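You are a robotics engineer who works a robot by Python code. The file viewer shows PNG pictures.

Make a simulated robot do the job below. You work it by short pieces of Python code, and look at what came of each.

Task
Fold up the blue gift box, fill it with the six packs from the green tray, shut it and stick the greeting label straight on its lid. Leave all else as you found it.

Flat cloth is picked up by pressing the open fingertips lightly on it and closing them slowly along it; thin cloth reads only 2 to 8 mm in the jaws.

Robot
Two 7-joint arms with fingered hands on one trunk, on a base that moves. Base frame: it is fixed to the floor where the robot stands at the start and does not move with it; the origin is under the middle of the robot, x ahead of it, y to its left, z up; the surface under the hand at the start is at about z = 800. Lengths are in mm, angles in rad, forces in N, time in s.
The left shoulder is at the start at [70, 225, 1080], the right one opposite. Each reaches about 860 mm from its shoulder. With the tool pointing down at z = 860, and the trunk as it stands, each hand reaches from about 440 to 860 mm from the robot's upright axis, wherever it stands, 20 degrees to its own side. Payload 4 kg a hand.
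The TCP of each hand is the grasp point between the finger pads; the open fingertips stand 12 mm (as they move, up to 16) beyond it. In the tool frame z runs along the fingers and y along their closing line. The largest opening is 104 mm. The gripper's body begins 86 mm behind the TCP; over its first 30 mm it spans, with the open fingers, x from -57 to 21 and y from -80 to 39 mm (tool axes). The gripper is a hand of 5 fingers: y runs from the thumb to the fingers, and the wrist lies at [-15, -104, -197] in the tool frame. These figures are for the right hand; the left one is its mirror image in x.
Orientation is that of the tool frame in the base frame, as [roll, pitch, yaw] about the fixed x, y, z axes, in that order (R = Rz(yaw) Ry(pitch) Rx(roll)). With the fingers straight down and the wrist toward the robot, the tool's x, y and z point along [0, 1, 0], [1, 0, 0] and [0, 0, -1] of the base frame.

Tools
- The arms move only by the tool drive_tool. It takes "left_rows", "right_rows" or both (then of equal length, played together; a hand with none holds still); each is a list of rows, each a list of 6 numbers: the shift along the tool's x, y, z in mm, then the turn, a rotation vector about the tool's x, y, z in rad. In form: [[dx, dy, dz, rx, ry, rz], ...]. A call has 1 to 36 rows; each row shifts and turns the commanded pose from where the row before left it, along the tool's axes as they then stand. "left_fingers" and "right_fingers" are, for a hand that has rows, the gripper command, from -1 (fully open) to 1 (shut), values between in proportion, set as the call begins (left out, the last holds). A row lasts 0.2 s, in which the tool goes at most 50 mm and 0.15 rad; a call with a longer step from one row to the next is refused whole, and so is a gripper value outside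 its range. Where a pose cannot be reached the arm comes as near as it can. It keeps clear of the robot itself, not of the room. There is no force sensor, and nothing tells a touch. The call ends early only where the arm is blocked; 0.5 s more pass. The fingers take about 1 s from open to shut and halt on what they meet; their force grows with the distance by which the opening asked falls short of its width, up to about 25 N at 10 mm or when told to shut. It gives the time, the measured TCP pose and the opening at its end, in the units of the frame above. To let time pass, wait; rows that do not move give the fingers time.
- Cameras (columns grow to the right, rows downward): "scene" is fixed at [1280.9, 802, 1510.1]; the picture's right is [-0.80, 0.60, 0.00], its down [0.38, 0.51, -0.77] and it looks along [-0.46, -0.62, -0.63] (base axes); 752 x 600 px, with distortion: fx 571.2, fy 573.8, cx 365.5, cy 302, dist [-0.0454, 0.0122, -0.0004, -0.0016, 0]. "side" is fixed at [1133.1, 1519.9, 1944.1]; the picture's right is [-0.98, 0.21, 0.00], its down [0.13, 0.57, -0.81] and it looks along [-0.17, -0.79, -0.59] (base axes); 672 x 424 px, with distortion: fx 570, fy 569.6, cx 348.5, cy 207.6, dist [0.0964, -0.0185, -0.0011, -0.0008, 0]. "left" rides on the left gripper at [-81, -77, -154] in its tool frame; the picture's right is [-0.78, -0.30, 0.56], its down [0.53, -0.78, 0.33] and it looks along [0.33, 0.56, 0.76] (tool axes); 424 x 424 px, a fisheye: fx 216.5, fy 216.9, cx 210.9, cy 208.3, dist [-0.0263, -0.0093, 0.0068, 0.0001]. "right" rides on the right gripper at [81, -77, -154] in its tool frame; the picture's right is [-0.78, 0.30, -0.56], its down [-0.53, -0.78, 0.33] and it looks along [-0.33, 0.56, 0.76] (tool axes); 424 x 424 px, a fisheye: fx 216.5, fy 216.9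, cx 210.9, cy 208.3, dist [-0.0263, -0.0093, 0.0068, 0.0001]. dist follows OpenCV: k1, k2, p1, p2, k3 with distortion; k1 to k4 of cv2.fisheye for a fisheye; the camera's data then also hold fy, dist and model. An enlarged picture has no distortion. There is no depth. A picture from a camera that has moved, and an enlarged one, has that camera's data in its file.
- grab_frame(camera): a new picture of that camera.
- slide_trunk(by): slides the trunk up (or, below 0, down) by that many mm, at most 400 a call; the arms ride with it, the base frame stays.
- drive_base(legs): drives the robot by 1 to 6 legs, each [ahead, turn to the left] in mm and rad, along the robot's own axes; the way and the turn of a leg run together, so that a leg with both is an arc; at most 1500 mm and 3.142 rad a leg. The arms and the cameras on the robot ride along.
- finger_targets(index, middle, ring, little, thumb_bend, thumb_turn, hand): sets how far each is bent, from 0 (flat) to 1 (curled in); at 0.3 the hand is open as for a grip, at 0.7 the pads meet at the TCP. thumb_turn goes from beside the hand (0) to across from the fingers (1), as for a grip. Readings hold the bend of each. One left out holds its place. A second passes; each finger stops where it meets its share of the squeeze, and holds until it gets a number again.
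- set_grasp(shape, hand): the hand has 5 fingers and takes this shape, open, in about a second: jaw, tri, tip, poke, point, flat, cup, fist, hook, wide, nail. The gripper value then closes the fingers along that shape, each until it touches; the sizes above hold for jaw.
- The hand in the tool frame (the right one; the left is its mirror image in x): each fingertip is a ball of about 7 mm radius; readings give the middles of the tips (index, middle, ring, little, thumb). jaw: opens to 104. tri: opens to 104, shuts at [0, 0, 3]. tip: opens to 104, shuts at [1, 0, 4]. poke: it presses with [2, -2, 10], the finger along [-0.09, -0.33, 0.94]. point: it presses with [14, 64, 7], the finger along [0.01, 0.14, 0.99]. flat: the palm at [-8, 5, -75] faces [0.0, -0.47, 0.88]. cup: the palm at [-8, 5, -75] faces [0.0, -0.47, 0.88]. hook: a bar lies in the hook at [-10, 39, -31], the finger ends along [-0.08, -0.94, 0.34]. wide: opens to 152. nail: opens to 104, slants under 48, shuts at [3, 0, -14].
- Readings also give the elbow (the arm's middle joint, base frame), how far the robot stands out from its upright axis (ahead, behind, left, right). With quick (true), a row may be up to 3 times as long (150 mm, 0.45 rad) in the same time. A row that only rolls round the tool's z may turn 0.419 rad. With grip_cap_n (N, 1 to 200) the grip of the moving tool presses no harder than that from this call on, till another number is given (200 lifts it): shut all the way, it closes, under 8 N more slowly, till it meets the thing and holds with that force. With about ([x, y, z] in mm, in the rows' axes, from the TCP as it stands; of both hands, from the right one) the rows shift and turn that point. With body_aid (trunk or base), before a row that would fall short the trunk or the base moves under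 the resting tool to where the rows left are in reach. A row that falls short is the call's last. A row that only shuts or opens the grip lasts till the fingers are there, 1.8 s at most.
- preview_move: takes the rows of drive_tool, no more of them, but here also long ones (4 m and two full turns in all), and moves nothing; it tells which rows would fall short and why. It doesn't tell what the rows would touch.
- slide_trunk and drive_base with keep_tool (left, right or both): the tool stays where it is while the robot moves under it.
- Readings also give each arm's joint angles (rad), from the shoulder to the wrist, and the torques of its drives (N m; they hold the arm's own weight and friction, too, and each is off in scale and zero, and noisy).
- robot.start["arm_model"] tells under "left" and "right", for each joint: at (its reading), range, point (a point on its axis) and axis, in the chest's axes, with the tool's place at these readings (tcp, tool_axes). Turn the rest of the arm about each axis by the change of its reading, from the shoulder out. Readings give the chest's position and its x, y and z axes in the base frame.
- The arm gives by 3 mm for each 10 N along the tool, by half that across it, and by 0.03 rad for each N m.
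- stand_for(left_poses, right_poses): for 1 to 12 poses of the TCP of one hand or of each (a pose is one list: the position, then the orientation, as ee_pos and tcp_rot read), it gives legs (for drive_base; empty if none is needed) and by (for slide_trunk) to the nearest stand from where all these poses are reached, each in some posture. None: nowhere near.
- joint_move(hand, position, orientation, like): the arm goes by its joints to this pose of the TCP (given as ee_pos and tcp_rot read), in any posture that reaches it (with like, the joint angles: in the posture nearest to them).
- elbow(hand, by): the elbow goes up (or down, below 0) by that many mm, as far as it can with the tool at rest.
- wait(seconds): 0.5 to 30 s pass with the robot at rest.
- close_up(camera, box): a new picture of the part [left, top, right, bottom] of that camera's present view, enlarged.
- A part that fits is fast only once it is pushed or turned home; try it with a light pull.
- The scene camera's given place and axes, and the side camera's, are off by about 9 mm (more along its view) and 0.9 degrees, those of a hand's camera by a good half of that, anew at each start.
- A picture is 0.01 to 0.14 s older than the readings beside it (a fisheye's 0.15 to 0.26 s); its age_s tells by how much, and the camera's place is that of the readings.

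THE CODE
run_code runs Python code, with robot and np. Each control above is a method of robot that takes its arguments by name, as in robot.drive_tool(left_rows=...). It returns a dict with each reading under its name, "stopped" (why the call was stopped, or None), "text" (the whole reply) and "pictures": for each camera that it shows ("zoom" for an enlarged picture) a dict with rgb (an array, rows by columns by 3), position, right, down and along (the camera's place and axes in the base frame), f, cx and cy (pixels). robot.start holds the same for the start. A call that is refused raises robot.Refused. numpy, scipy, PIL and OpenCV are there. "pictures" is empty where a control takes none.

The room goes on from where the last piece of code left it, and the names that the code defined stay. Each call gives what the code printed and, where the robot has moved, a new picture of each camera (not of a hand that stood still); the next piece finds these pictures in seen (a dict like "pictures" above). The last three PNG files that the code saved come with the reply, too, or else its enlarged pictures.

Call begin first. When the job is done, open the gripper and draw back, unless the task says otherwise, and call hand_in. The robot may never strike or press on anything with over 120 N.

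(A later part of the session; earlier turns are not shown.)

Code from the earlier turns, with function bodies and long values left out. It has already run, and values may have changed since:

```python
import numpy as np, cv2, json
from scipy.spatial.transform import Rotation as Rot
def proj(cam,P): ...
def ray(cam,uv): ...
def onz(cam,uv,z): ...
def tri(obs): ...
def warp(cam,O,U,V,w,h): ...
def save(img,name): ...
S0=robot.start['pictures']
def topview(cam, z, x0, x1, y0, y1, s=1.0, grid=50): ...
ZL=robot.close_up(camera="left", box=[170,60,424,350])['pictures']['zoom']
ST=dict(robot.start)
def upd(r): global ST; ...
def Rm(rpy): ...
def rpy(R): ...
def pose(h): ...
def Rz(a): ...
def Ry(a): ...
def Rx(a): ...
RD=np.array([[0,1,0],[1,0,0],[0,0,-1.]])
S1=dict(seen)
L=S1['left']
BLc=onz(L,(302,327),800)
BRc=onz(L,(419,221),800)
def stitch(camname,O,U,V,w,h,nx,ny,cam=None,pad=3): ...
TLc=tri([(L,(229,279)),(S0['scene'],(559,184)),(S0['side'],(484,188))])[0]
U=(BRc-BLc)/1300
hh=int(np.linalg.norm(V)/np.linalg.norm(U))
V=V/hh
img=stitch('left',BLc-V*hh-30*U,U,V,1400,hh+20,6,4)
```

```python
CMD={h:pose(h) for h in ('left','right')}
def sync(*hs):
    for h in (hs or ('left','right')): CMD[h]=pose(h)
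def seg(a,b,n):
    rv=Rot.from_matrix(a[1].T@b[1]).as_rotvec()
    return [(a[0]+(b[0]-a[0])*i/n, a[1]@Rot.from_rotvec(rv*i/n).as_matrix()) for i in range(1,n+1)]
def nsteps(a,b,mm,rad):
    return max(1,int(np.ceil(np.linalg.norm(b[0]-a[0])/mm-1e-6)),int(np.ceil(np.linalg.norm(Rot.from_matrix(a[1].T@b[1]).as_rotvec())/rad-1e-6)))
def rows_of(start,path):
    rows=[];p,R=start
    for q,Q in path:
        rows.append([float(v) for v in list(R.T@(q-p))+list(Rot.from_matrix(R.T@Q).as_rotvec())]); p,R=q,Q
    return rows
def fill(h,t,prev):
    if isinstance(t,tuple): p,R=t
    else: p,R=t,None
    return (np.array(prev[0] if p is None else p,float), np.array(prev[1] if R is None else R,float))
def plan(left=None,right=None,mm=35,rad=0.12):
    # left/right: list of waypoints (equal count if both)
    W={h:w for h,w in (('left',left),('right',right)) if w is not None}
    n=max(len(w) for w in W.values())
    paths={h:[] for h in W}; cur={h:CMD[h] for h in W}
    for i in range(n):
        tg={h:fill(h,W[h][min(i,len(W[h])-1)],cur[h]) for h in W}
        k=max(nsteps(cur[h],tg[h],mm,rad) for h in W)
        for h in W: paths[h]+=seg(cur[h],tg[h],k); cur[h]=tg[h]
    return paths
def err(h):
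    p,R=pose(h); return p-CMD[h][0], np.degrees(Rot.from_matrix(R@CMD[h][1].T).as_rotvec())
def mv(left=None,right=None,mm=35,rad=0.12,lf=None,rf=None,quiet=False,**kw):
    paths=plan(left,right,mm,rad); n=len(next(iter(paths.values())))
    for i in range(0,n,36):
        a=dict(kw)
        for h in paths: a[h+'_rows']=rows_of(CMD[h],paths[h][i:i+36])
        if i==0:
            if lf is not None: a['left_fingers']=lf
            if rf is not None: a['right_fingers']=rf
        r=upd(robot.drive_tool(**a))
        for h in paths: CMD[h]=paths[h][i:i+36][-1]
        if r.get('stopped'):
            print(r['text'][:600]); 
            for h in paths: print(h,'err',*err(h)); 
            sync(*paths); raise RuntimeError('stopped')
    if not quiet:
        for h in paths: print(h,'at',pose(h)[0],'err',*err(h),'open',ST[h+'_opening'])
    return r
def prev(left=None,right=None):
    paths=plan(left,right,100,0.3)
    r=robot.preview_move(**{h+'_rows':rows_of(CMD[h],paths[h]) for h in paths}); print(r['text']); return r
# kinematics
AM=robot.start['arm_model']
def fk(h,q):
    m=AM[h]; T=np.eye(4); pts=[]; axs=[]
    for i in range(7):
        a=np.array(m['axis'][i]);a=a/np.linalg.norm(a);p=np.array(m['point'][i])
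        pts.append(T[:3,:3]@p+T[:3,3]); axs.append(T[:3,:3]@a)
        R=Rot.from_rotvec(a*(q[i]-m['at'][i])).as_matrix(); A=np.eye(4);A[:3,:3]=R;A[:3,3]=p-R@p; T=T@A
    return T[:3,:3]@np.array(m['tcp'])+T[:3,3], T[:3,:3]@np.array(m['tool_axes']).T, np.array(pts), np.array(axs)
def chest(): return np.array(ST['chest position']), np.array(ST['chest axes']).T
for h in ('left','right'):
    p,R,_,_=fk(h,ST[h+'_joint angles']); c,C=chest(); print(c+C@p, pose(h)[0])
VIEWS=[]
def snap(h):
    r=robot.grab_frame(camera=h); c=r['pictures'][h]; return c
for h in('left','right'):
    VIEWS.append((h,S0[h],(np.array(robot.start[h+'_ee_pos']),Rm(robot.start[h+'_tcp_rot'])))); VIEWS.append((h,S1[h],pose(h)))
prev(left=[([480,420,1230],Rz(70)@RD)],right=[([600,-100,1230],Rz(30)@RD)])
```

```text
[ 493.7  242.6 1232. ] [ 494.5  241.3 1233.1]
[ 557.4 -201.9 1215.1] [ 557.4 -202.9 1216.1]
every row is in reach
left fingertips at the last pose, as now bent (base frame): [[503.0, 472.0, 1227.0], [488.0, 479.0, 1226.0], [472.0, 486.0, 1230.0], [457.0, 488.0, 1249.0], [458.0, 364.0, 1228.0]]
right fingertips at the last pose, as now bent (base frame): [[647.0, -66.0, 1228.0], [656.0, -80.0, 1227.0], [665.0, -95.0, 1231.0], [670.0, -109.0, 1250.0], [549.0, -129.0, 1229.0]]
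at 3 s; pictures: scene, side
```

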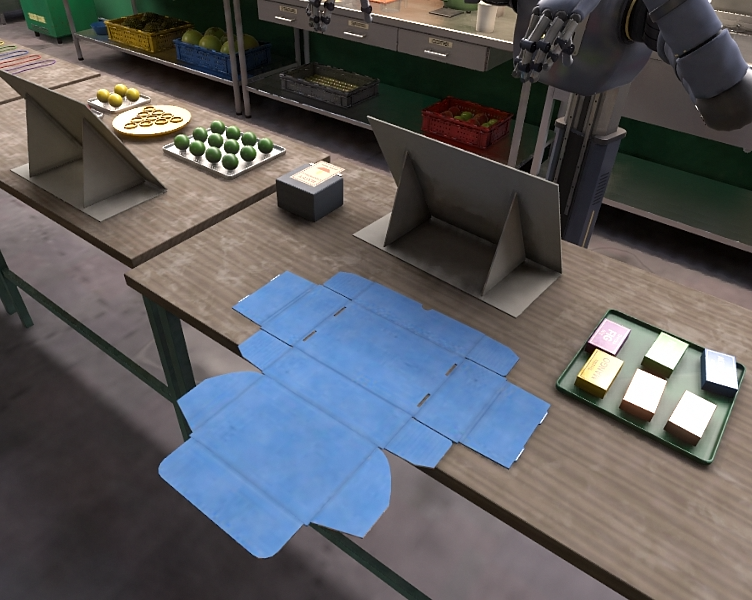

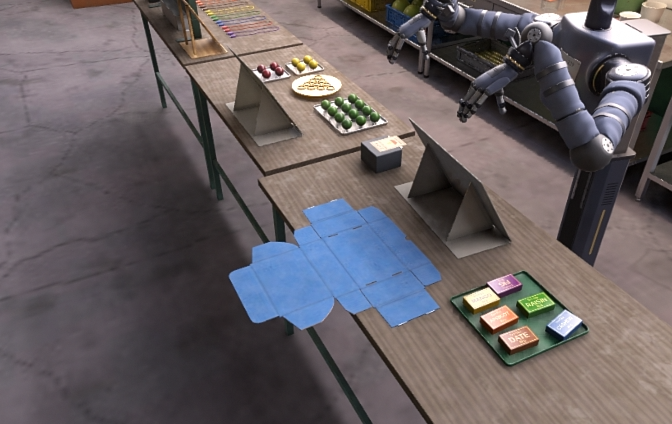

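```python
def collect():
    robot.wait(seconds=0.5)
    for h in ('left','right'):
        r=upd(robot.grab_frame(camera=h)); VIEWS.append((h,r['pictures'][h],pose(h)))
seq=[(([650,300,1200],RD),([700,-150,1200],Rz(25)@RD)),
     (([700,350,1180],Rz(-25)@Ry(-15)@RD),([720,-50,1200],Rz(50)@RD)),
     (([620,450,1230],Rz(30)@RD),([650,-250,1200],Rz(-15)@Ry(-20)@RD)),
     (([480,550,1250],Rz(75)@Ry(-25)@RD),([600,-300,1230],Rz(-30)@RD))]
for a,b in seq:
    mv(left=[a],right=[b]); collect()
save(topview(VIEWS[-2][1],0,-1500,3500,-1000,4000,6,grid=500),'b.png')
```

```text
left at [ 648.1  297.4 1200.3] err [-1.9 -2.6  0.3] [ 0.1  0.1 -0.1] open 103.7
right at [ 700.5 -150.3 1201.3] err [ 0.5 -0.3  1.3] [ 0.1 -0.1 -0.1] open 103.6
left at [ 657.5  310.1 1196.7] err [-42.5 -39.9  16.7] [ 2.8 11.7 20.3] open 103.7
right at [ 703.7 -135.9 1202.1] err [-16.3 -85.9   2.1] [  0.2  -0.  -21.3] open 103.6
left at [ 559.9  375.1 1270.3] err [-60.1 -74.9  40.3] [ 2.5 11.5 20.1] open 103.7
right at [ 566.2 -298.3 1201. ] err [-83.8 -48.3   1. ] [  0.3   0.  -21.1] open 103.6
left at [ 439.1  410.5 1312.6] err [ -40.9 -139.5   62.6] [-3.7 14.2 10.2] open 103.7
right at [ 508.6 -319.4 1226.9] err [-91.4 -19.4  -3.1] [ -1.1  -2.  -19.7] open 103.6
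at 13 s; pictures: scene, right, left, side, b.png
```

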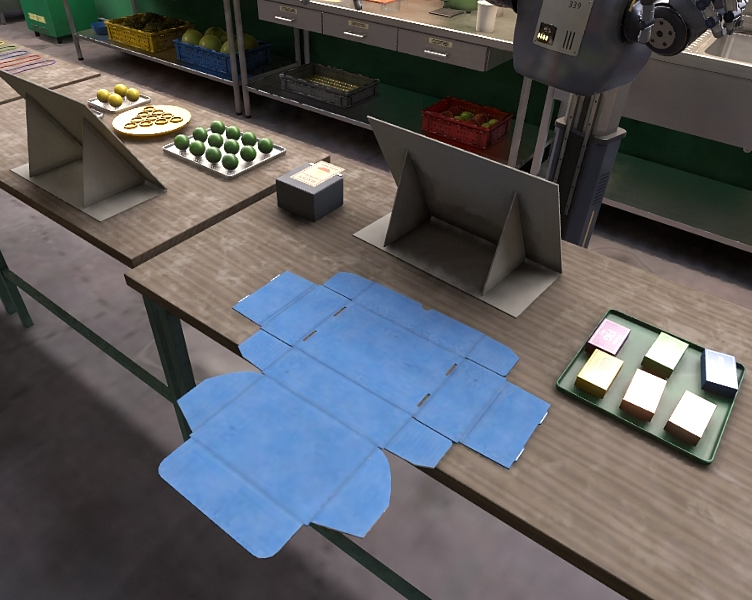

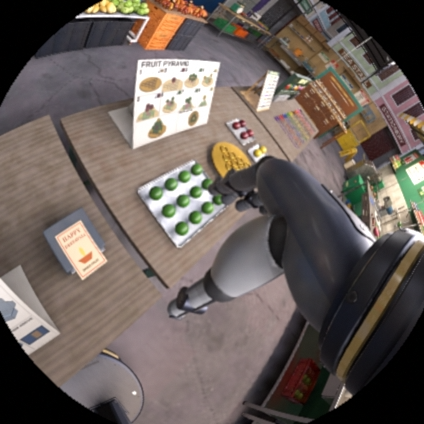

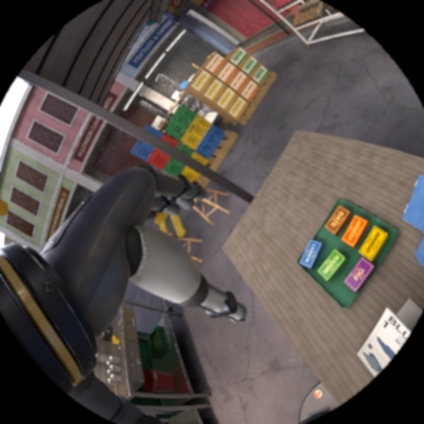

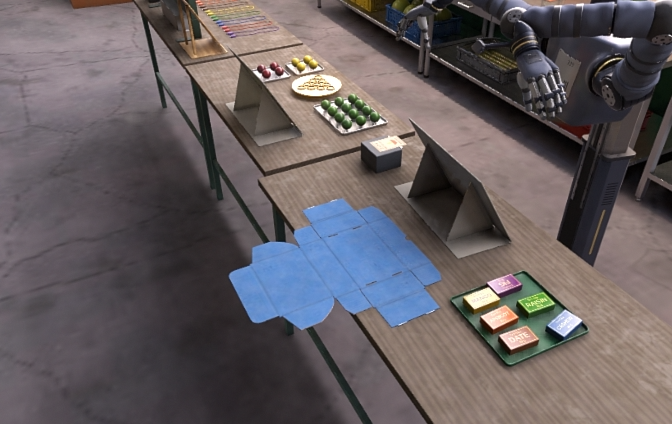

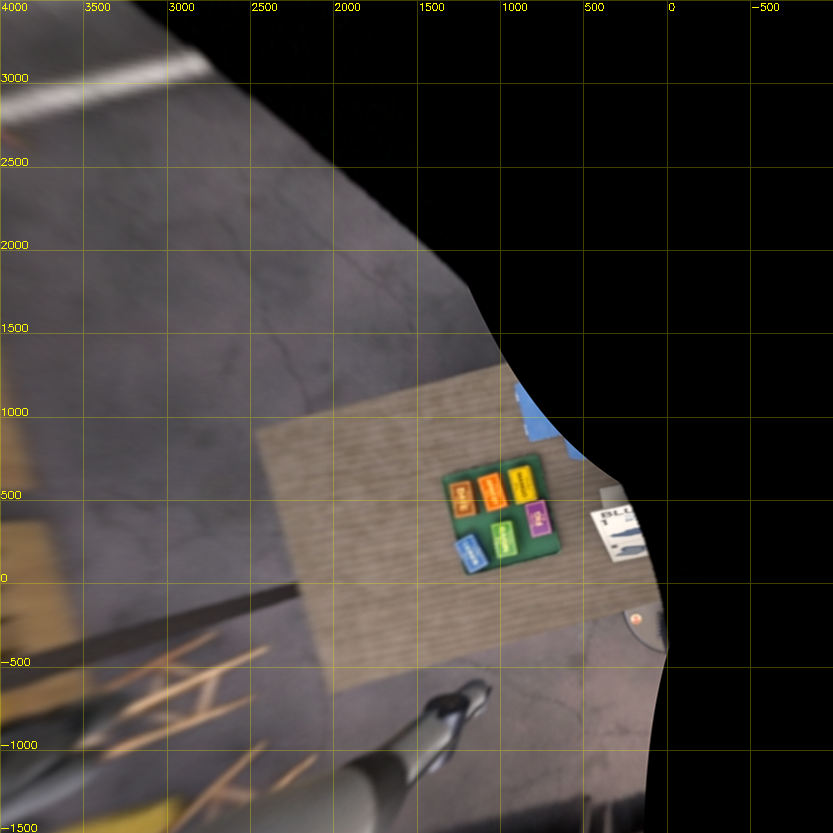

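```python
sync()
def mv(left=None,right=None,mm=35,rad=0.12,lf=None,rf=None,quiet=False,tol=15,**kw):
    paths=plan(left,right,mm,rad); n=len(next(iter(paths.values())))
    for i in range(0,n,36):
        a=dict(kw)
        for h in paths: a[h+'_rows']=rows_of(CMD[h],paths[h][i:i+36])
        if i==0:
            if lf is not None: a['left_fingers']=lf
            if rf is not None: a['right_fingers']=rf
        r=upd(robot.drive_tool(**a))
        for h in paths: CMD[h]=paths[h][i:i+36][-1]
        extra=[l for l in r['text'].split('\n') if not any(l.startswith(k) for k in ('t:','left_','right_','trunk travel','robot x','stands out','chest '))]
        if extra: print('MSG',extra)
        bad=any(np.linalg.norm(err(h)[0])>tol or np.linalg.norm(err(h)[1])>5 for h in paths)
        if r.get('stopped') or bad or any('short' in e for e in extra):
            for h in paths: print(h,'at',pose(h)[0],'err',*err(h))
            sync(*paths); raise RuntimeError('stopped')
    if not quiet:
        for h in paths: print(h,'at',pose(h)[0],'err',*err(h),'open',ST[h+'_opening'])
    return r
c=VIEWS[-2][1]
print(c['position'], onz(c,(296,130),800), onz(c,(222,248),800), onz(c,(250,198),0))
print(tri([(c,(250,198)),(c,(20,75))]))
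for uv in [(250,198),(140,140),(30,80)]:
    d=ray(c,uv); print(d*1000, np.degrees(np.arctan2(d[1],d[0])))
mv(left=[([330,600,1250],Rz(100)@Ry(-20)@RD)],right=[([560,-200,1230],Rz(0)@RD)]); collect()
save(topview(VIEWS[-2][1],0,-1500,3500,-1000,4000,6,grid=500),'b.png')
```

```text
[ 532.4  277.  1411.9] [ 701.6 1225.1  800. ] [  21.  1025.5  800. ] [ -40.  2265.4    0. ]
(array([ 532.4,  277. , 1411.9]), array([0., 0.]))
[-228.5  793.8 -563.6] 106.0578448107834
[-310.8  950.2  -24.5] 108.11356783631446
[-253.2  795.5  550.5] 107.65485380994285
MSG ['left hand out of reach, approached as far as the arm can: row 1 (row 1: joint 3, 6 at its end (1 is at the shoulder); short by 24.0 mm and 0.035 rad)', "left joints allow a turn about the tool's z of: [3.142, 0.0]", "right joints allow a turn about the tool's z of: [1.745, -1.222]"]
left at [ 440.   413.3 1311.7] err [ 110.  -186.7   61.7] [ -2.1  13.  -15.5]
right at [ 514.7 -306.4 1226.7] err [ -45.3 -106.4   -3.3] [ -0.5  -2.4 -43.2]
Traceback (most recent call last):
  File "code12", line 27, in <module>
    mv(left=[([330,600,1250],Rz(100)@Ry(-20)@RD)],right=[([560,-200,1230],Rz(0)@RD)]); collect()
    ~~^^^^^^^^^^^^^^^^^^^^^^^^^^^^^^^^^^^^^^^^^^^^^^^^^^^^^^^^^^^^^^^^^^^^^^^^^^^^^^^
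  File "code12", line 18, in mv
    sync(*paths); raise RuntimeError('stopped')
                  ^^^^^^^^^^^^^^^^^^^^^^^^^^^^^
RuntimeError: stopped
at 14 s; pictures: scene, right, left, side
```

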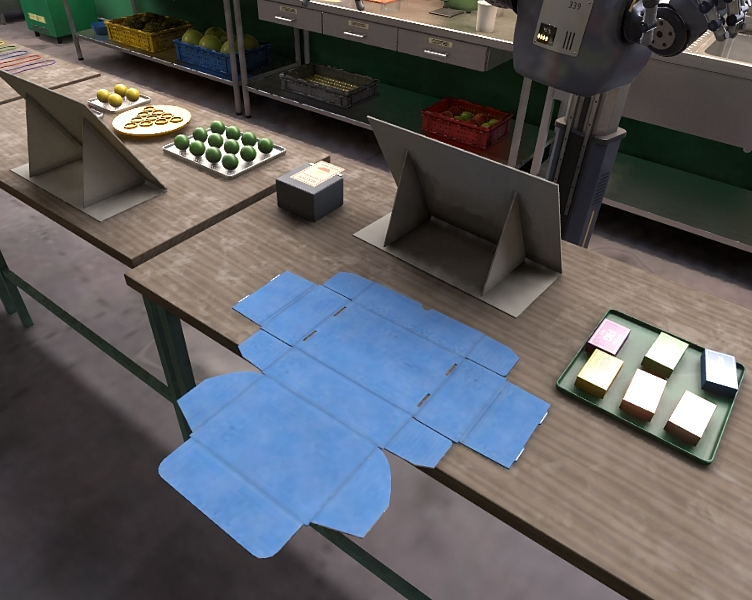

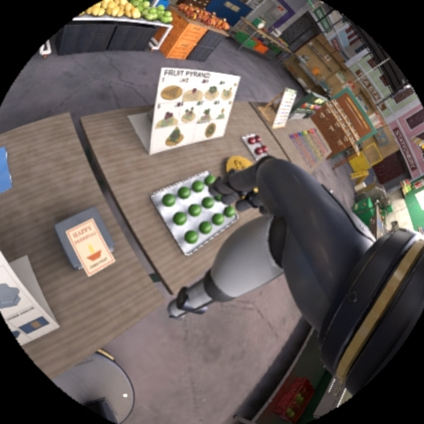

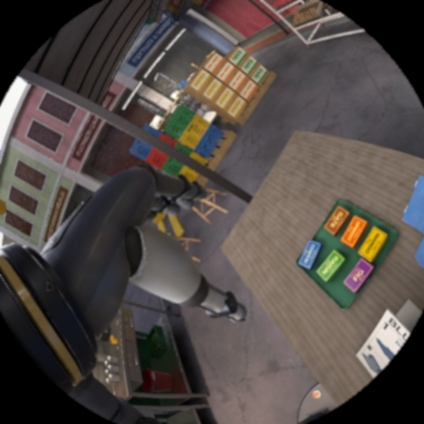

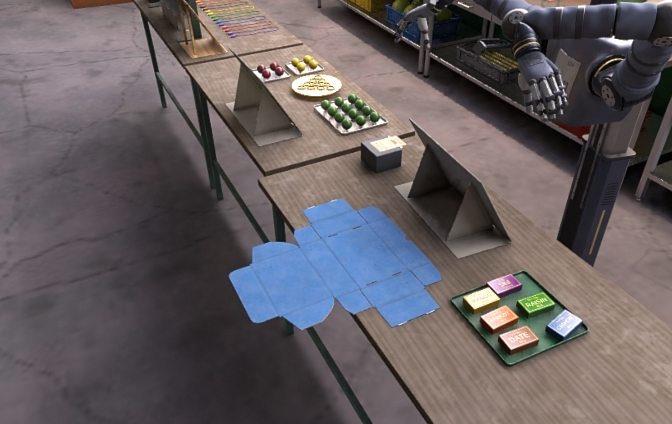

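```python
from scipy.optimize import least_squares
LIM=np.array(AM['left']['range'])
def ik(h,p,R,q0=None,ch=None,wq=0.02,qref=None):
    c,C=ch or chest(); pl=C.T@(np.asarray(p,float)-c); Rl=C.T@R
    qref=np.array([0.6,0.6,-0.4,1.5,1.1,-1.0,0.6]) if qref is None else np.array(qref)
    q0=np.clip(qref if q0 is None else q0,LIM[:,0]+0.06,LIM[:,1]-0.06)
    def f(q):
        a,A,_,_=fk(h,q); return np.r_[(a-pl)/10,Rot.from_matrix(A@Rl.T).as_rotvec()*30,wq*(q-qref)]
    s=least_squares(f,q0,bounds=(LIM[:,0]+0.05,LIM[:,1]-0.05))
    e=f(s.x); pts=fk(h,s.x)[2]
    return s.x,np.linalg.norm(e[:3])*10,np.degrees(np.linalg.norm(e[3:6])/30),c+C@pts[3]
r=upd(robot.slide_trunk(by=150,keep_tool='both')); sync(); print(r['text'])
for h,s in(('left',1),('right',-1)):
    print(np.round(ik(h,[400,170*s,1200],Ry(-25)@RD)[0],2).tolist(),ik(h,[400,170*s,1200],Ry(-25)@RD)[1:])
```

```text
t: 17.2
left_ee_pos: [440.3, 413.2, 1311.6]
left_tcp_rot: [2.821, -0.227, 3.042]
left_opening: 103.7
left_shape: jaw
left_bend: [0.3, 0.3, 0.3, 0.3, 0.3, 0.97]
left_fingertips: [[-6.5, 58.0, 1.9], [11.2, 58.8, 3.3], [28.5, 60.5, -0.3], [43.2, 57.1, -19.0], [-0.6, -58.9, 1.9]]
left_joint angles: [2.498, 0.756, -2.559, 1.998, 1.468, -1.915, 2.183]
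left_joint torques: [12.03, -4.03, 5.84, -1.57, -0.59, -0.83, 0.0]
left_elbow: [231.4, 445.4, 1587.0]
right_ee_pos: [514.6, -306.1, 1226.4]
right_tcp_rot: [3.101, -0.007, 0.816]
right_opening: 103.6
right_shape: jaw
right_bend: [0.3, 0.3, 0.3, 0.3, 0.3, 0.97]
right_fingertips: [[6.5, 57.8, 2.7], [-11.3, 59.1, 3.3], [-28.0, 58.9, 0.3], [-42.3, 57.5, -19.4], [0.3, -57.9, 1.9]]
right_joint angles: [1.855, 1.035, -1.834, 2.103, -2.124, 1.641, -1.333]
right_joint torques: [11.45, -1.15, 6.04, -0.95, -0.9, 0.22, -0.04]
right_elbow: [247.7, -500.7, 1443.1]
trunk travel left (down, up): [-895.0, 45.0]
robot x, y, heading: [-1.7, 0.3, -0.007]
stands out: [573.0, 270.0, 524.0, 570.0]
chest position: [0.2, -1.3, 1397.7]
chest axes: [[1.0, 0.0, -0.0001], [0.0, 1.0, 0.0], [0.0001, 0.0, 1.0]]
[1.69, 0.81, -2.01, 2.46, 0.35, -1.55, 1.85] (np.float64(74.66116721506536), np.float64(5.006686883376024), array([ 310.6,  449.5, 1418.1]))
[0.04, -0.35, -0.19, 2.46, -0.4, -1.49, -0.17] (np.float64(73.95715778586803), np.float64(5.047368134183387), array([ 101.1, -109.2, 1090.1]))
at 17 s; pictures: scene, side
```

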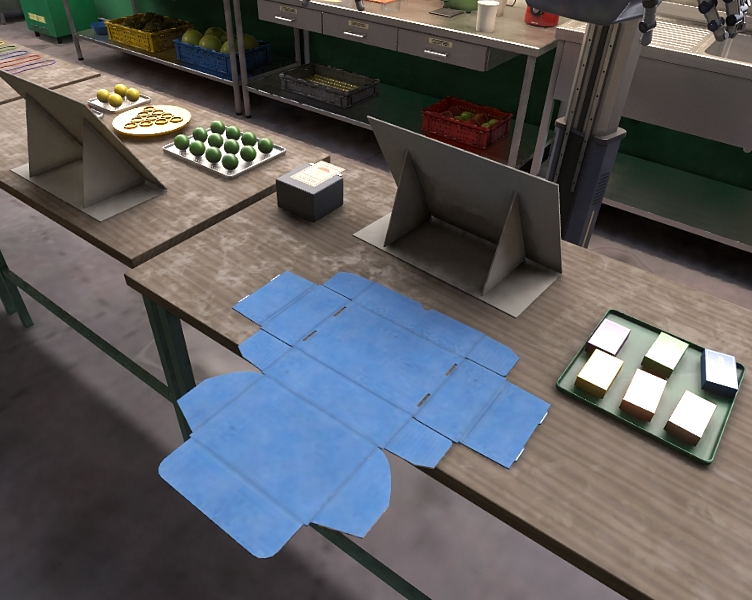

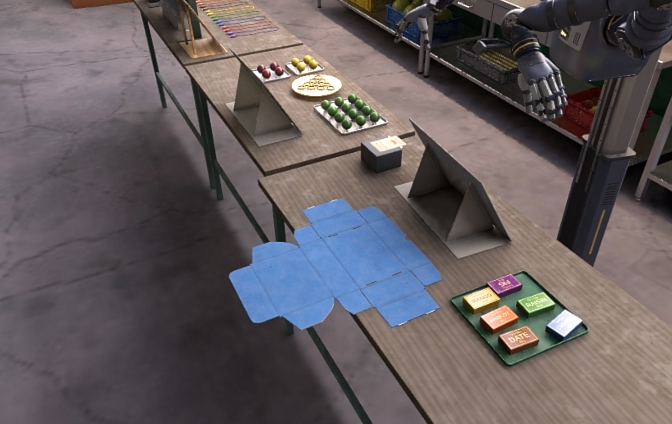

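```python
def base():
    c,C=chest(); return c[0],c[1],np.arctan2(C[1,0],C[0,0])
def drive(legs,**kw):
    r=upd(robot.drive_base(legs=[[float(a),float(b)] for a,b in legs],**kw)); sync()
    print('base',np.round(base()[:2]),round(np.degrees(base()[2]),1),'odo',ST['robot x, y, heading'],'out',ST['stands out']); return r
def jmove(h,p,R,like=None,qref=None):
    if like is None:
        like,e1,e2,el=ik(h,p,R,qref=qref)
    r=upd(robot.joint_move(hand=h,position=[float(v) for v in p],orientation=[float(v) for v in rpy(R)],like=[float(v) for v in like]))
    CMD[h]=(np.array(p,float),R); print(h,'at',pose(h)[0],'err',*err(h),'q',ST[h+'_joint angles']); 
    if np.linalg.norm(err(h)[0])>5: sync(h)
    return r
drive([[-300,0]])
c,C=chest()
for h,s in(('left',1),('right',-1)):
    p=c+C@np.array([540,200*s,-170]); R=C@Ry(-25)@RD
    q=ik(h,p,R); print(np.round(q[0],2).tolist(),q[1:])
    if q[1]<2: jmove(h,p,R,q[0])
print(ST['stands out'])
```

```text
base [-291.   -0.] -0.3 odo [-290.2, -0.7, -0.006] out [572.0, 270.0, 524.0, 570.0]
[0.57, 0.71, -0.52, 2.31, 0.25, -1.49, 0.8] (np.float64(0.00021269706433789458), np.float64(5.002463828200633e-05), array([ -67. ,  431.7, 1190. ]))
left at [ 248.9  198.3 1228.1] err [-1.   0.8  0.9] [-0.  -0.1 -0.2] q [0.723, 0.866, -0.733, 2.313, 0.3, -1.433, 0.998]
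[0.56, 0.71, -0.52, 2.31, 0.25, -1.49, 0.8] (np.float64(0.00021159355675632747), np.float64(4.99370518414629e-05), array([ -72.9, -433.3, 1190.8]))
right at [ 248.5 -201.6 1227. ] err [ 0.4  0.9 -0.2] [ 0.2 -0.1 -0.1] q [0.703, 0.855, -0.71, 2.311, 0.298, -1.435, 0.986]
[607.0, 270.0, 543.0, 542.0]
at 28 s; pictures: scene, right, left, side
```

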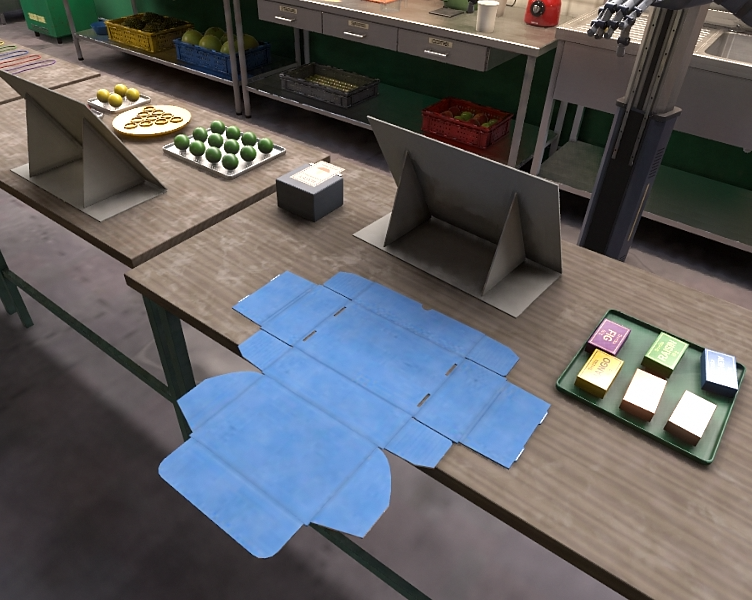

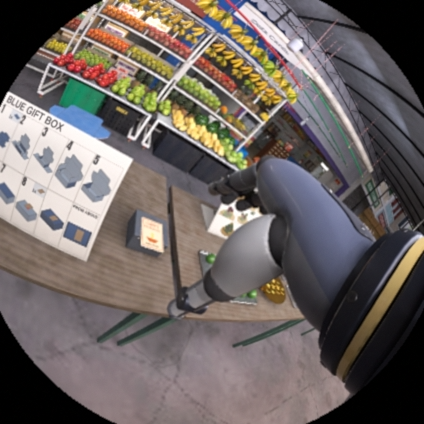

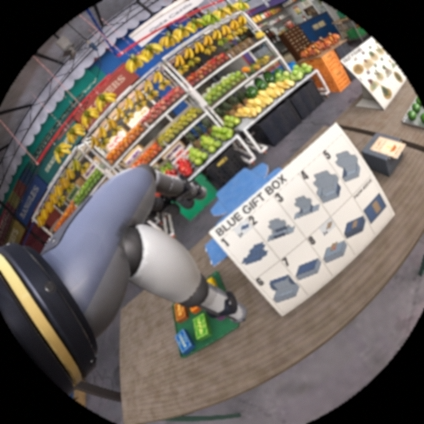

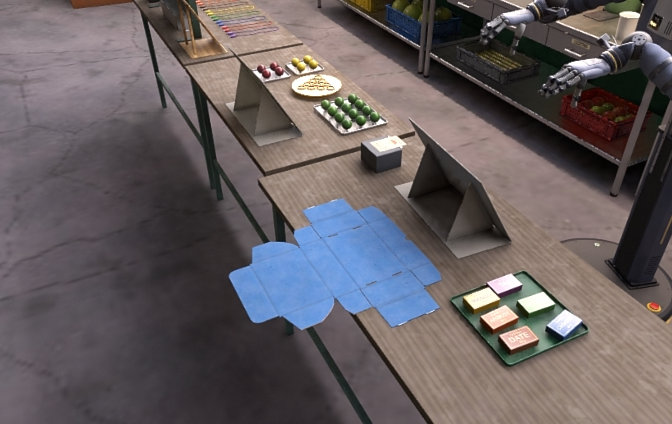

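```python
collect()
for h in('left','right'): upd(robot.elbow(hand=h,by=-100))
sync(); print(ST['stands out'],ST['left_joint angles'])
drive([[0,np.radians(105)]]); collect()
a=topview(VIEWS[-2][1],0,-2000,2500,-500,4000,6,grid=500); b=topview(VIEWS[-1][1],0,-2000,2500,-500,4000,6,grid=500)
save(np.hstack([a,b]),'b.png')
```

```text
[607.0, 270.0, 440.0, 443.0] [0.442, 0.466, -0.311, 2.313, 0.161, -1.552, 0.529]
base [-293.    1.] 105.6 odo [-289.8, -2.2, 1.843] out [607.0, 270.0, 439.0, 444.0]
at 37 s; pictures: scene, right, left, side, b.png
```

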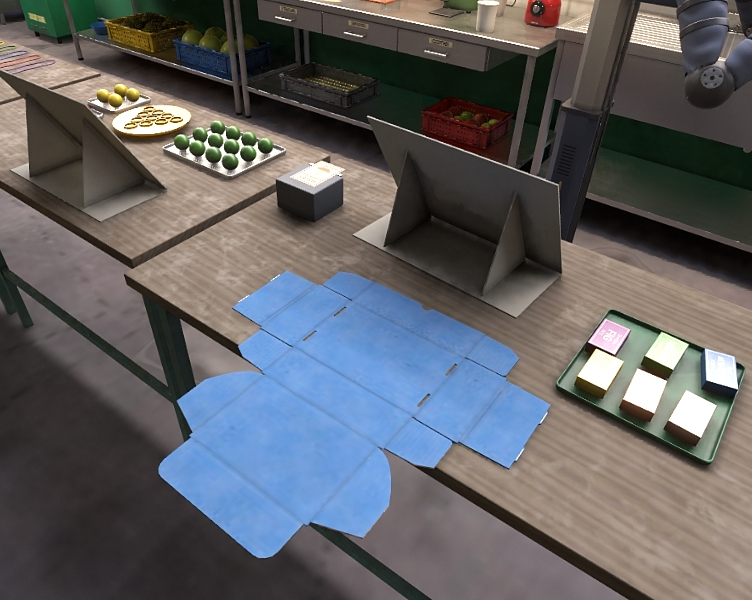

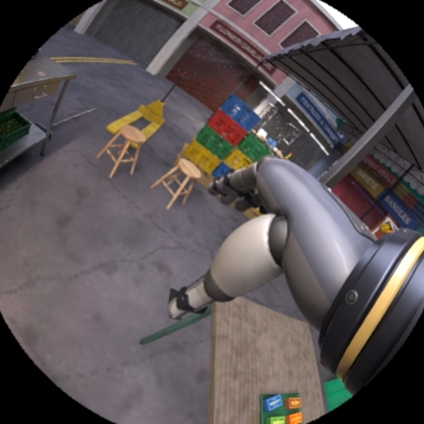

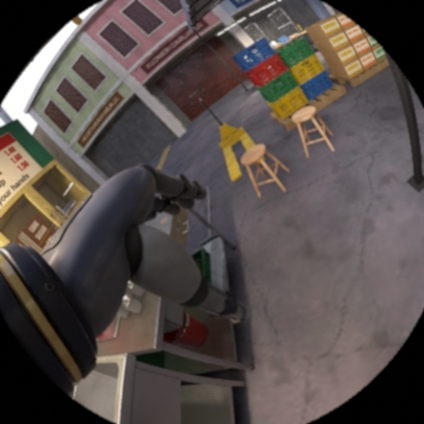

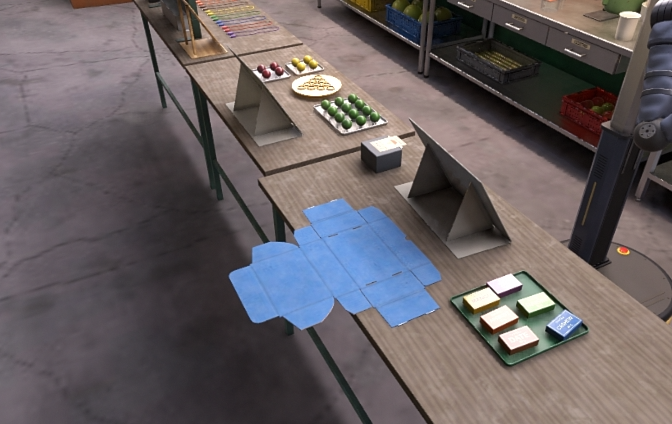

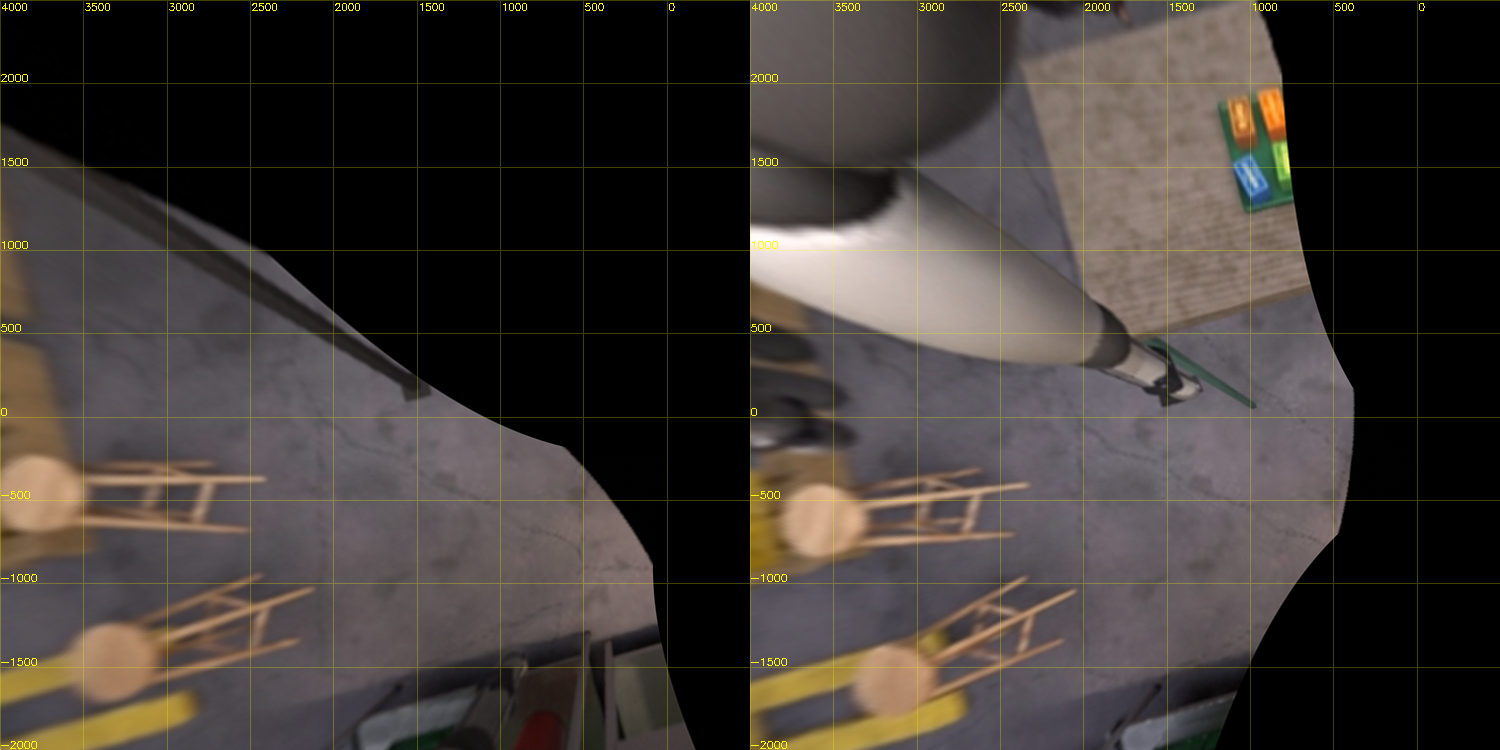

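```python
def wrap(a): return (a+np.pi)%(2*np.pi)-np.pi
def goto(x,y,hd=None,back=False):
    bx,by,th=base(); d=np.hypot(x-bx,y-by); a=np.arctan2(y-by,x-bx)
    if back: a=wrap(a+np.pi); d=-d
    legs=[[0,wrap(a-th)]]; n=int(np.ceil(abs(d)/1400)); legs+=[[d/n,0]]*n
    if hd is not None: legs.append([0,wrap(np.radians(hd)-a)])
    return drive(legs)
goto(-669,1714,31); collect()
a=topview(VIEWS[-2][1],0,-1500,3000,0,4500,6,grid=500); b=topview(VIEWS[-1][1],0,-1500,3000,0,4500,6,grid=500)
save(np.hstack([a,b]),'b.png')
```

```text
base [-676. 1706.] 32.3 odo [-675.4, 1703.5, 0.567] out [607.0, 270.0, 440.0, 443.0]
at 50 s; pictures: scene, right, left, side, b.png
```

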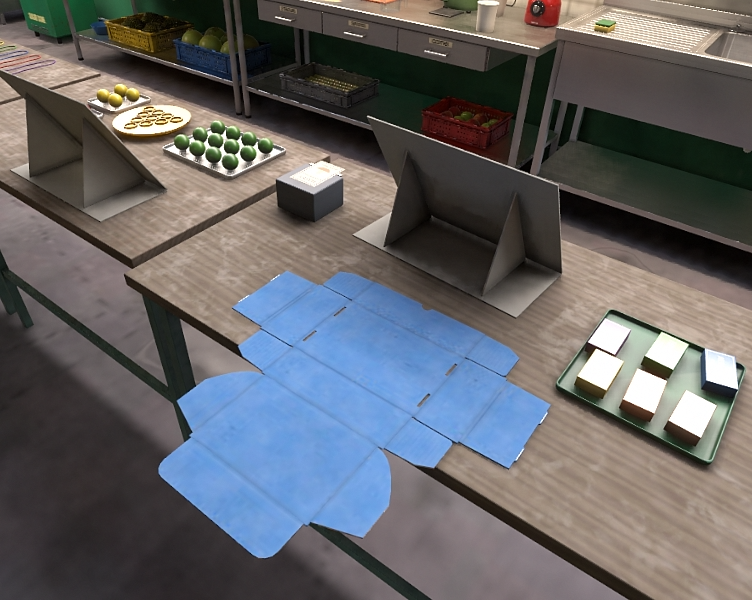

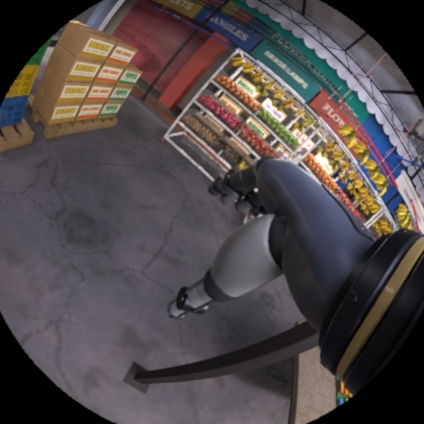

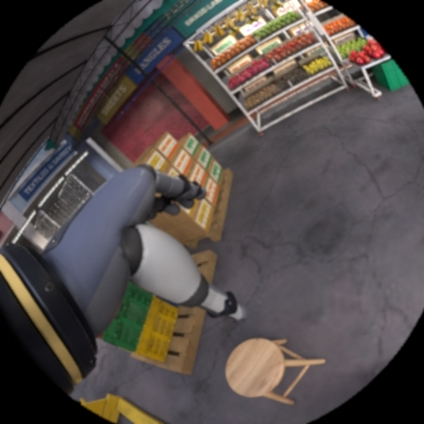

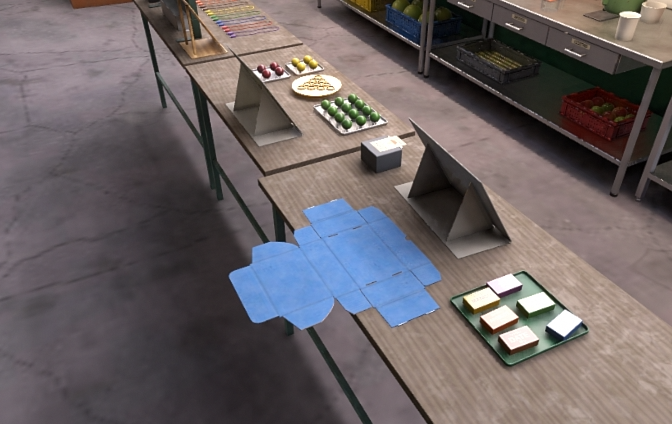

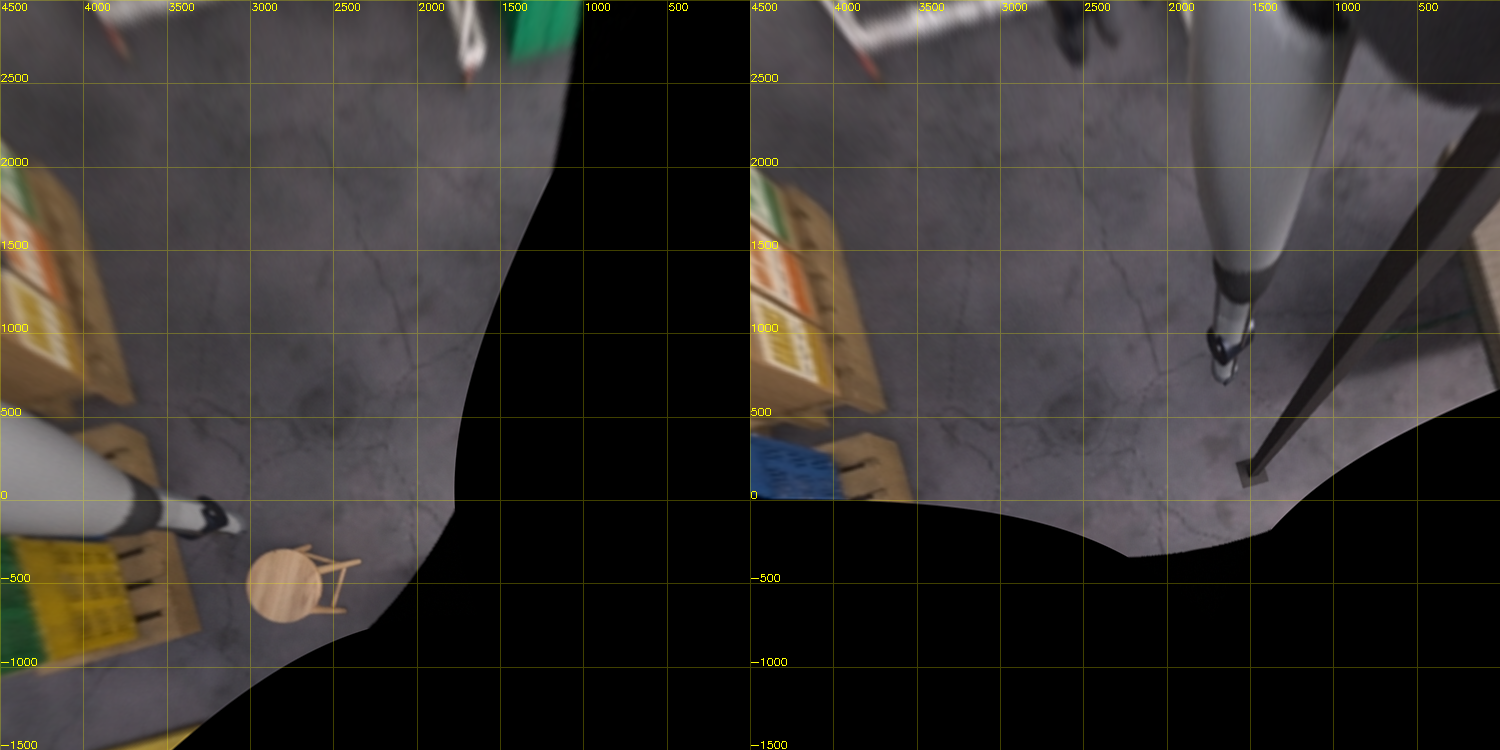

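```python
goto(-676+1350*np.cos(np.radians(28)),1706+1350*np.sin(np.radians(28)))
goto(1800,1900,-85); collect()
a=topview(VIEWS[-2][1],0,0,3500,-1500,2500,6,grid=500); b=topview(VIEWS[-1][1],0,0,3500,-1500,2500,6,grid=500)
save(np.hstack([a,b]),'b.png')
```

```text
base [ 515. 2344.] 28.4 odo [512.5, 2344.8, 0.495] out [607.0, 270.0, 439.0, 444.0]
base [1802. 1932.] -82.1 odo [1799.7, 1932.7, -1.43] out [607.0, 270.0, 440.0, 443.0]
at 70 s; pictures: scene, right, left, side, b.png
```

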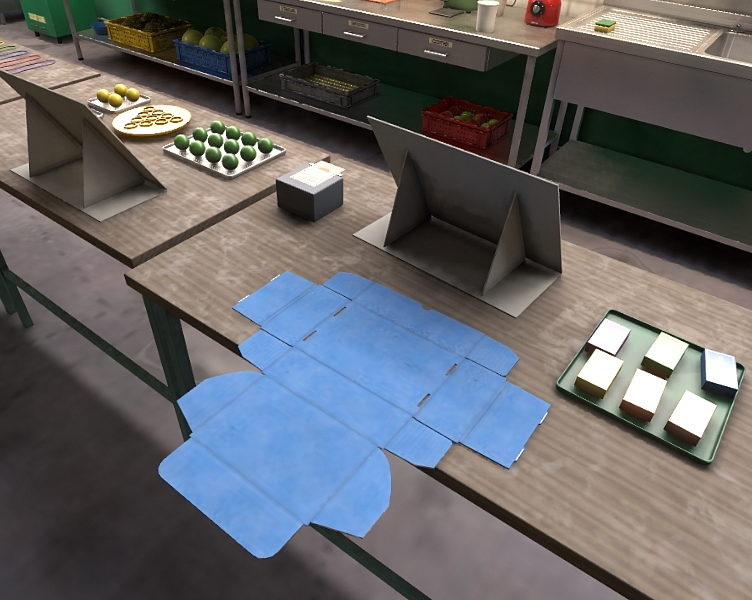

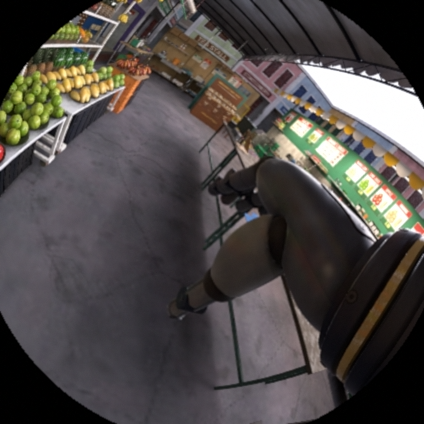

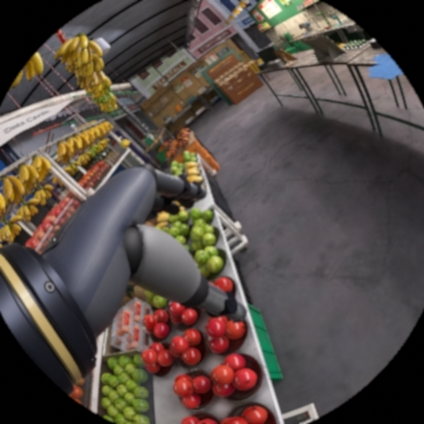

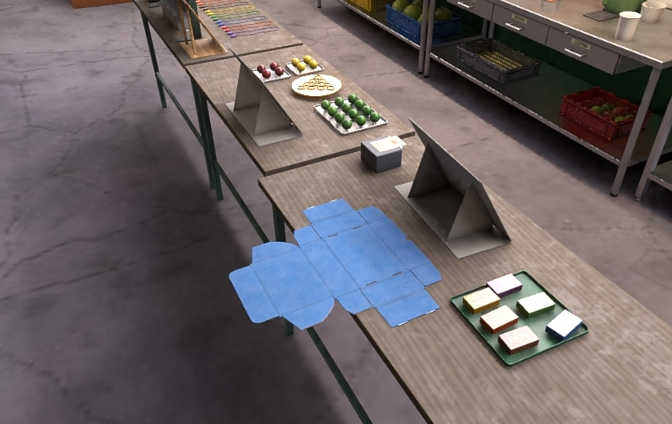

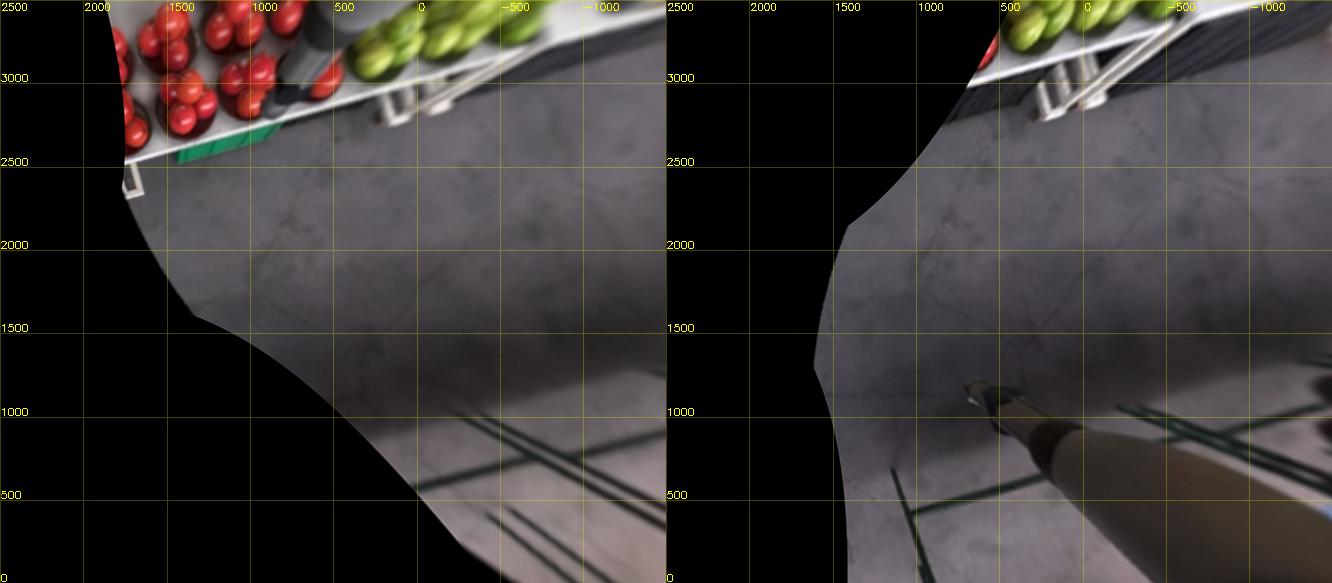

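```python
goto(1780,485,194.7); drive([[220,0]]); collect()
```

```text
base [1778.  493.] -164.9 odo [1781.7, 492.1, -2.878] out [607.0, 270.0, 440.0, 443.0]
base [1568.  436.] -164.8 odo [1564.8, 436.2, -2.873] out [604.0, 270.0, 440.0, 443.0]
at 84 s; pictures: scene, right, left, side
```

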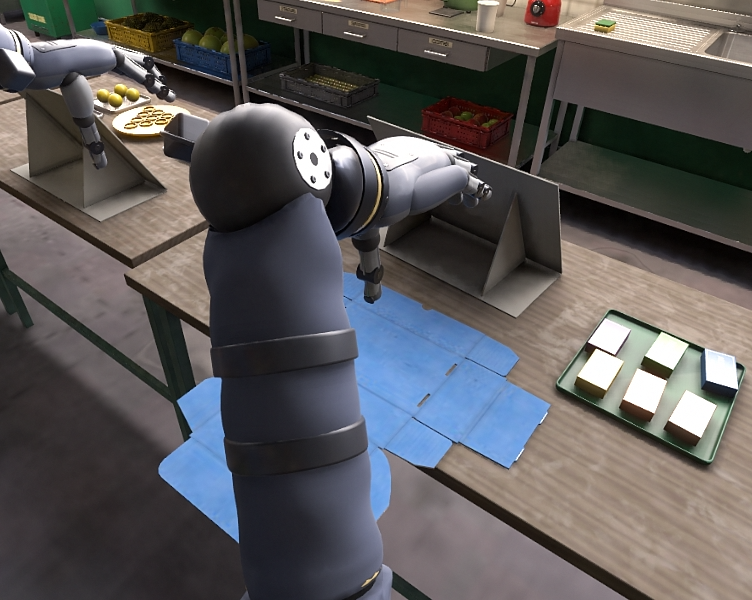

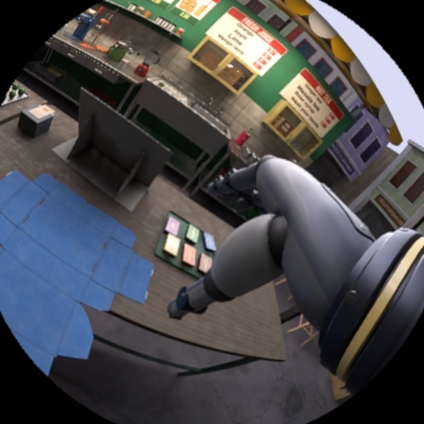

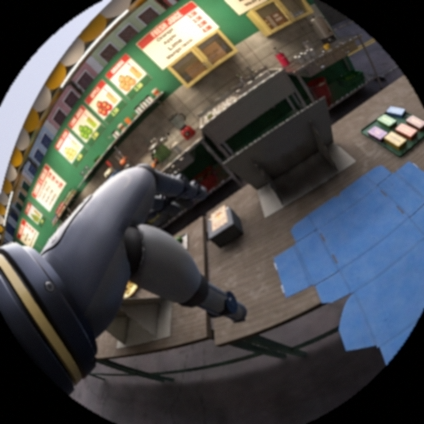

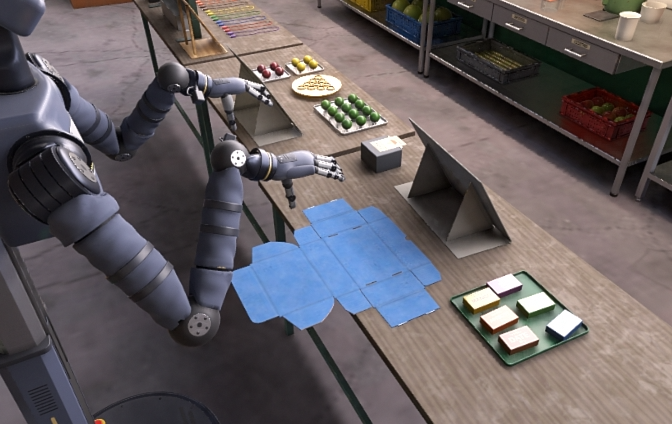

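```python
RT=Rz(194.7); OT=np.array([967.,254.,0])
def pose(h): return RT.T@(np.array(ST[h+'_ee_pos'],float)-OT), RT.T@Rm(ST[h+'_tcp_rot'])
def chest(): return RT.T@(np.array(ST['chest position'])-OT), RT.T@np.array(ST['chest axes']).T
def toT(c):
    c=dict(c); c['position']=RT.T@(np.asarray(c['position'])-OT)
    for k in('right','down','along'): c[k]=RT.T@np.asarray(c[k])
    return c
def jmove(h,p,R,like=None,qref=None):
    if like is None:
        like,e1,e2,el=ik(h,p,R,qref=qref)
    r=upd(robot.joint_move(hand=h,position=[float(v) for v in RT@np.asarray(p,float)+OT],orientation=[float(v) for v in rpy(RT@R)],like=[float(v) for v in like]))
    CMD[h]=(np.array(p,float),R); print(h,'at',pose(h)[0],'err',*err(h),'q',ST[h+'_joint angles']); 
    if np.linalg.norm(err(h)[0])>5: sync(h)
    return r
def trunk(by,**kw):
    r=upd(robot.slide_trunk(by=float(by),**kw)); 
    if kw.get('keep_tool')!='both': sync()
    return r
def goto(x,y,hd=None,back=False,**kw):
    bx,by,th=base(); d=np.hypot(x-bx,y-by); a=np.arctan2(y-by,x-bx)
    if back: a=wrap(a+np.pi); d=-d
    legs=[[0,wrap(a-th)]]; n=int(np.ceil(abs(d)/1400)); legs+=[[d/n,0]]*n
    if hd is not None: legs.append([0,wrap(np.radians(hd)-a)])
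    return drive(legs,**kw)
sync(); print(chest()[0],pose('left')[0],pose('right')[0])
drive([[150,0]]); trunk(-150)
CV=[]
def collect():
    robot.wait(seconds=0.5)
    for h in ('left','right'):
        r=upd(robot.grab_frame(camera=h)); CV.append((h,toT(r['pictures'][h]),pose(h)))
collect(); print(chest()[0],pose('left')[0],pose('right')[0])
def mir(R):
    M=np.diag([1,-1,1.]); return M@R@np.diag([-1,1,1.])
def mirp(p,y0=0): return np.array([p[0],2*y0-p[1],p[2]])
seq=[([120,170,1000],RD),([150,130,950],Rz(-30)@RD),([100,230,930],Rz(-60)@Ry(-10)@RD),([50,200,960],Rz(-20)@Ry(-35)@RD),([200,300,900],Rz(-30)@Rx(-20)@RD),([100,200,1000],Rz(20)@Rx(15)@RD)]
for p,R in seq:
    q=ik('left',p,R); print(np.round(q[0],2).tolist(),round(q[1],1),q[3])
```

```text
[-627.8  -23.2 1396.3] [ -87.2  181.4 1227.4] [ -83.  -218.6 1228.8]
base [-468.  -22.] 0.5 odo [1415.3, 394.7, -2.88] out [607.0, 270.0, 440.0, 443.0]
[-469.7  -22.5 1248.1] [  68.9  182.  1076.5] [  73.8 -217.7 1077.4]
[0.83, 0.61, -0.72, 1.84, 0.58, -1.55, 0.73] 0.0 [-188.1  382.6 1070.9]
[0.84, 0.56, -0.77, 1.58, 0.85, -1.23, 0.14] 0.0 [-179.   367.  1066.9]
[0.56, 0.73, -0.41, 1.52, 1.44, -1.22, -0.82] 0.0 [-253.8  419.3 1046.5]
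[-0.08, 0.72, -0.17, 2.16, 0.45, -0.6, 0.27] 0.0 [-403.6  416.9  996. ]
[0.96, 0.51, -0.41, 0.67, 1.29, -1.28, -0.68] 0.0 [-153.3  358.6 1095.2]
[0.92, 0.53, -0.87, 1.82, 0.32, -1.93, 0.94] 0.0 [-162.8  358.1 1080.2]
at 88 s; pictures: scene, right, left, side
```

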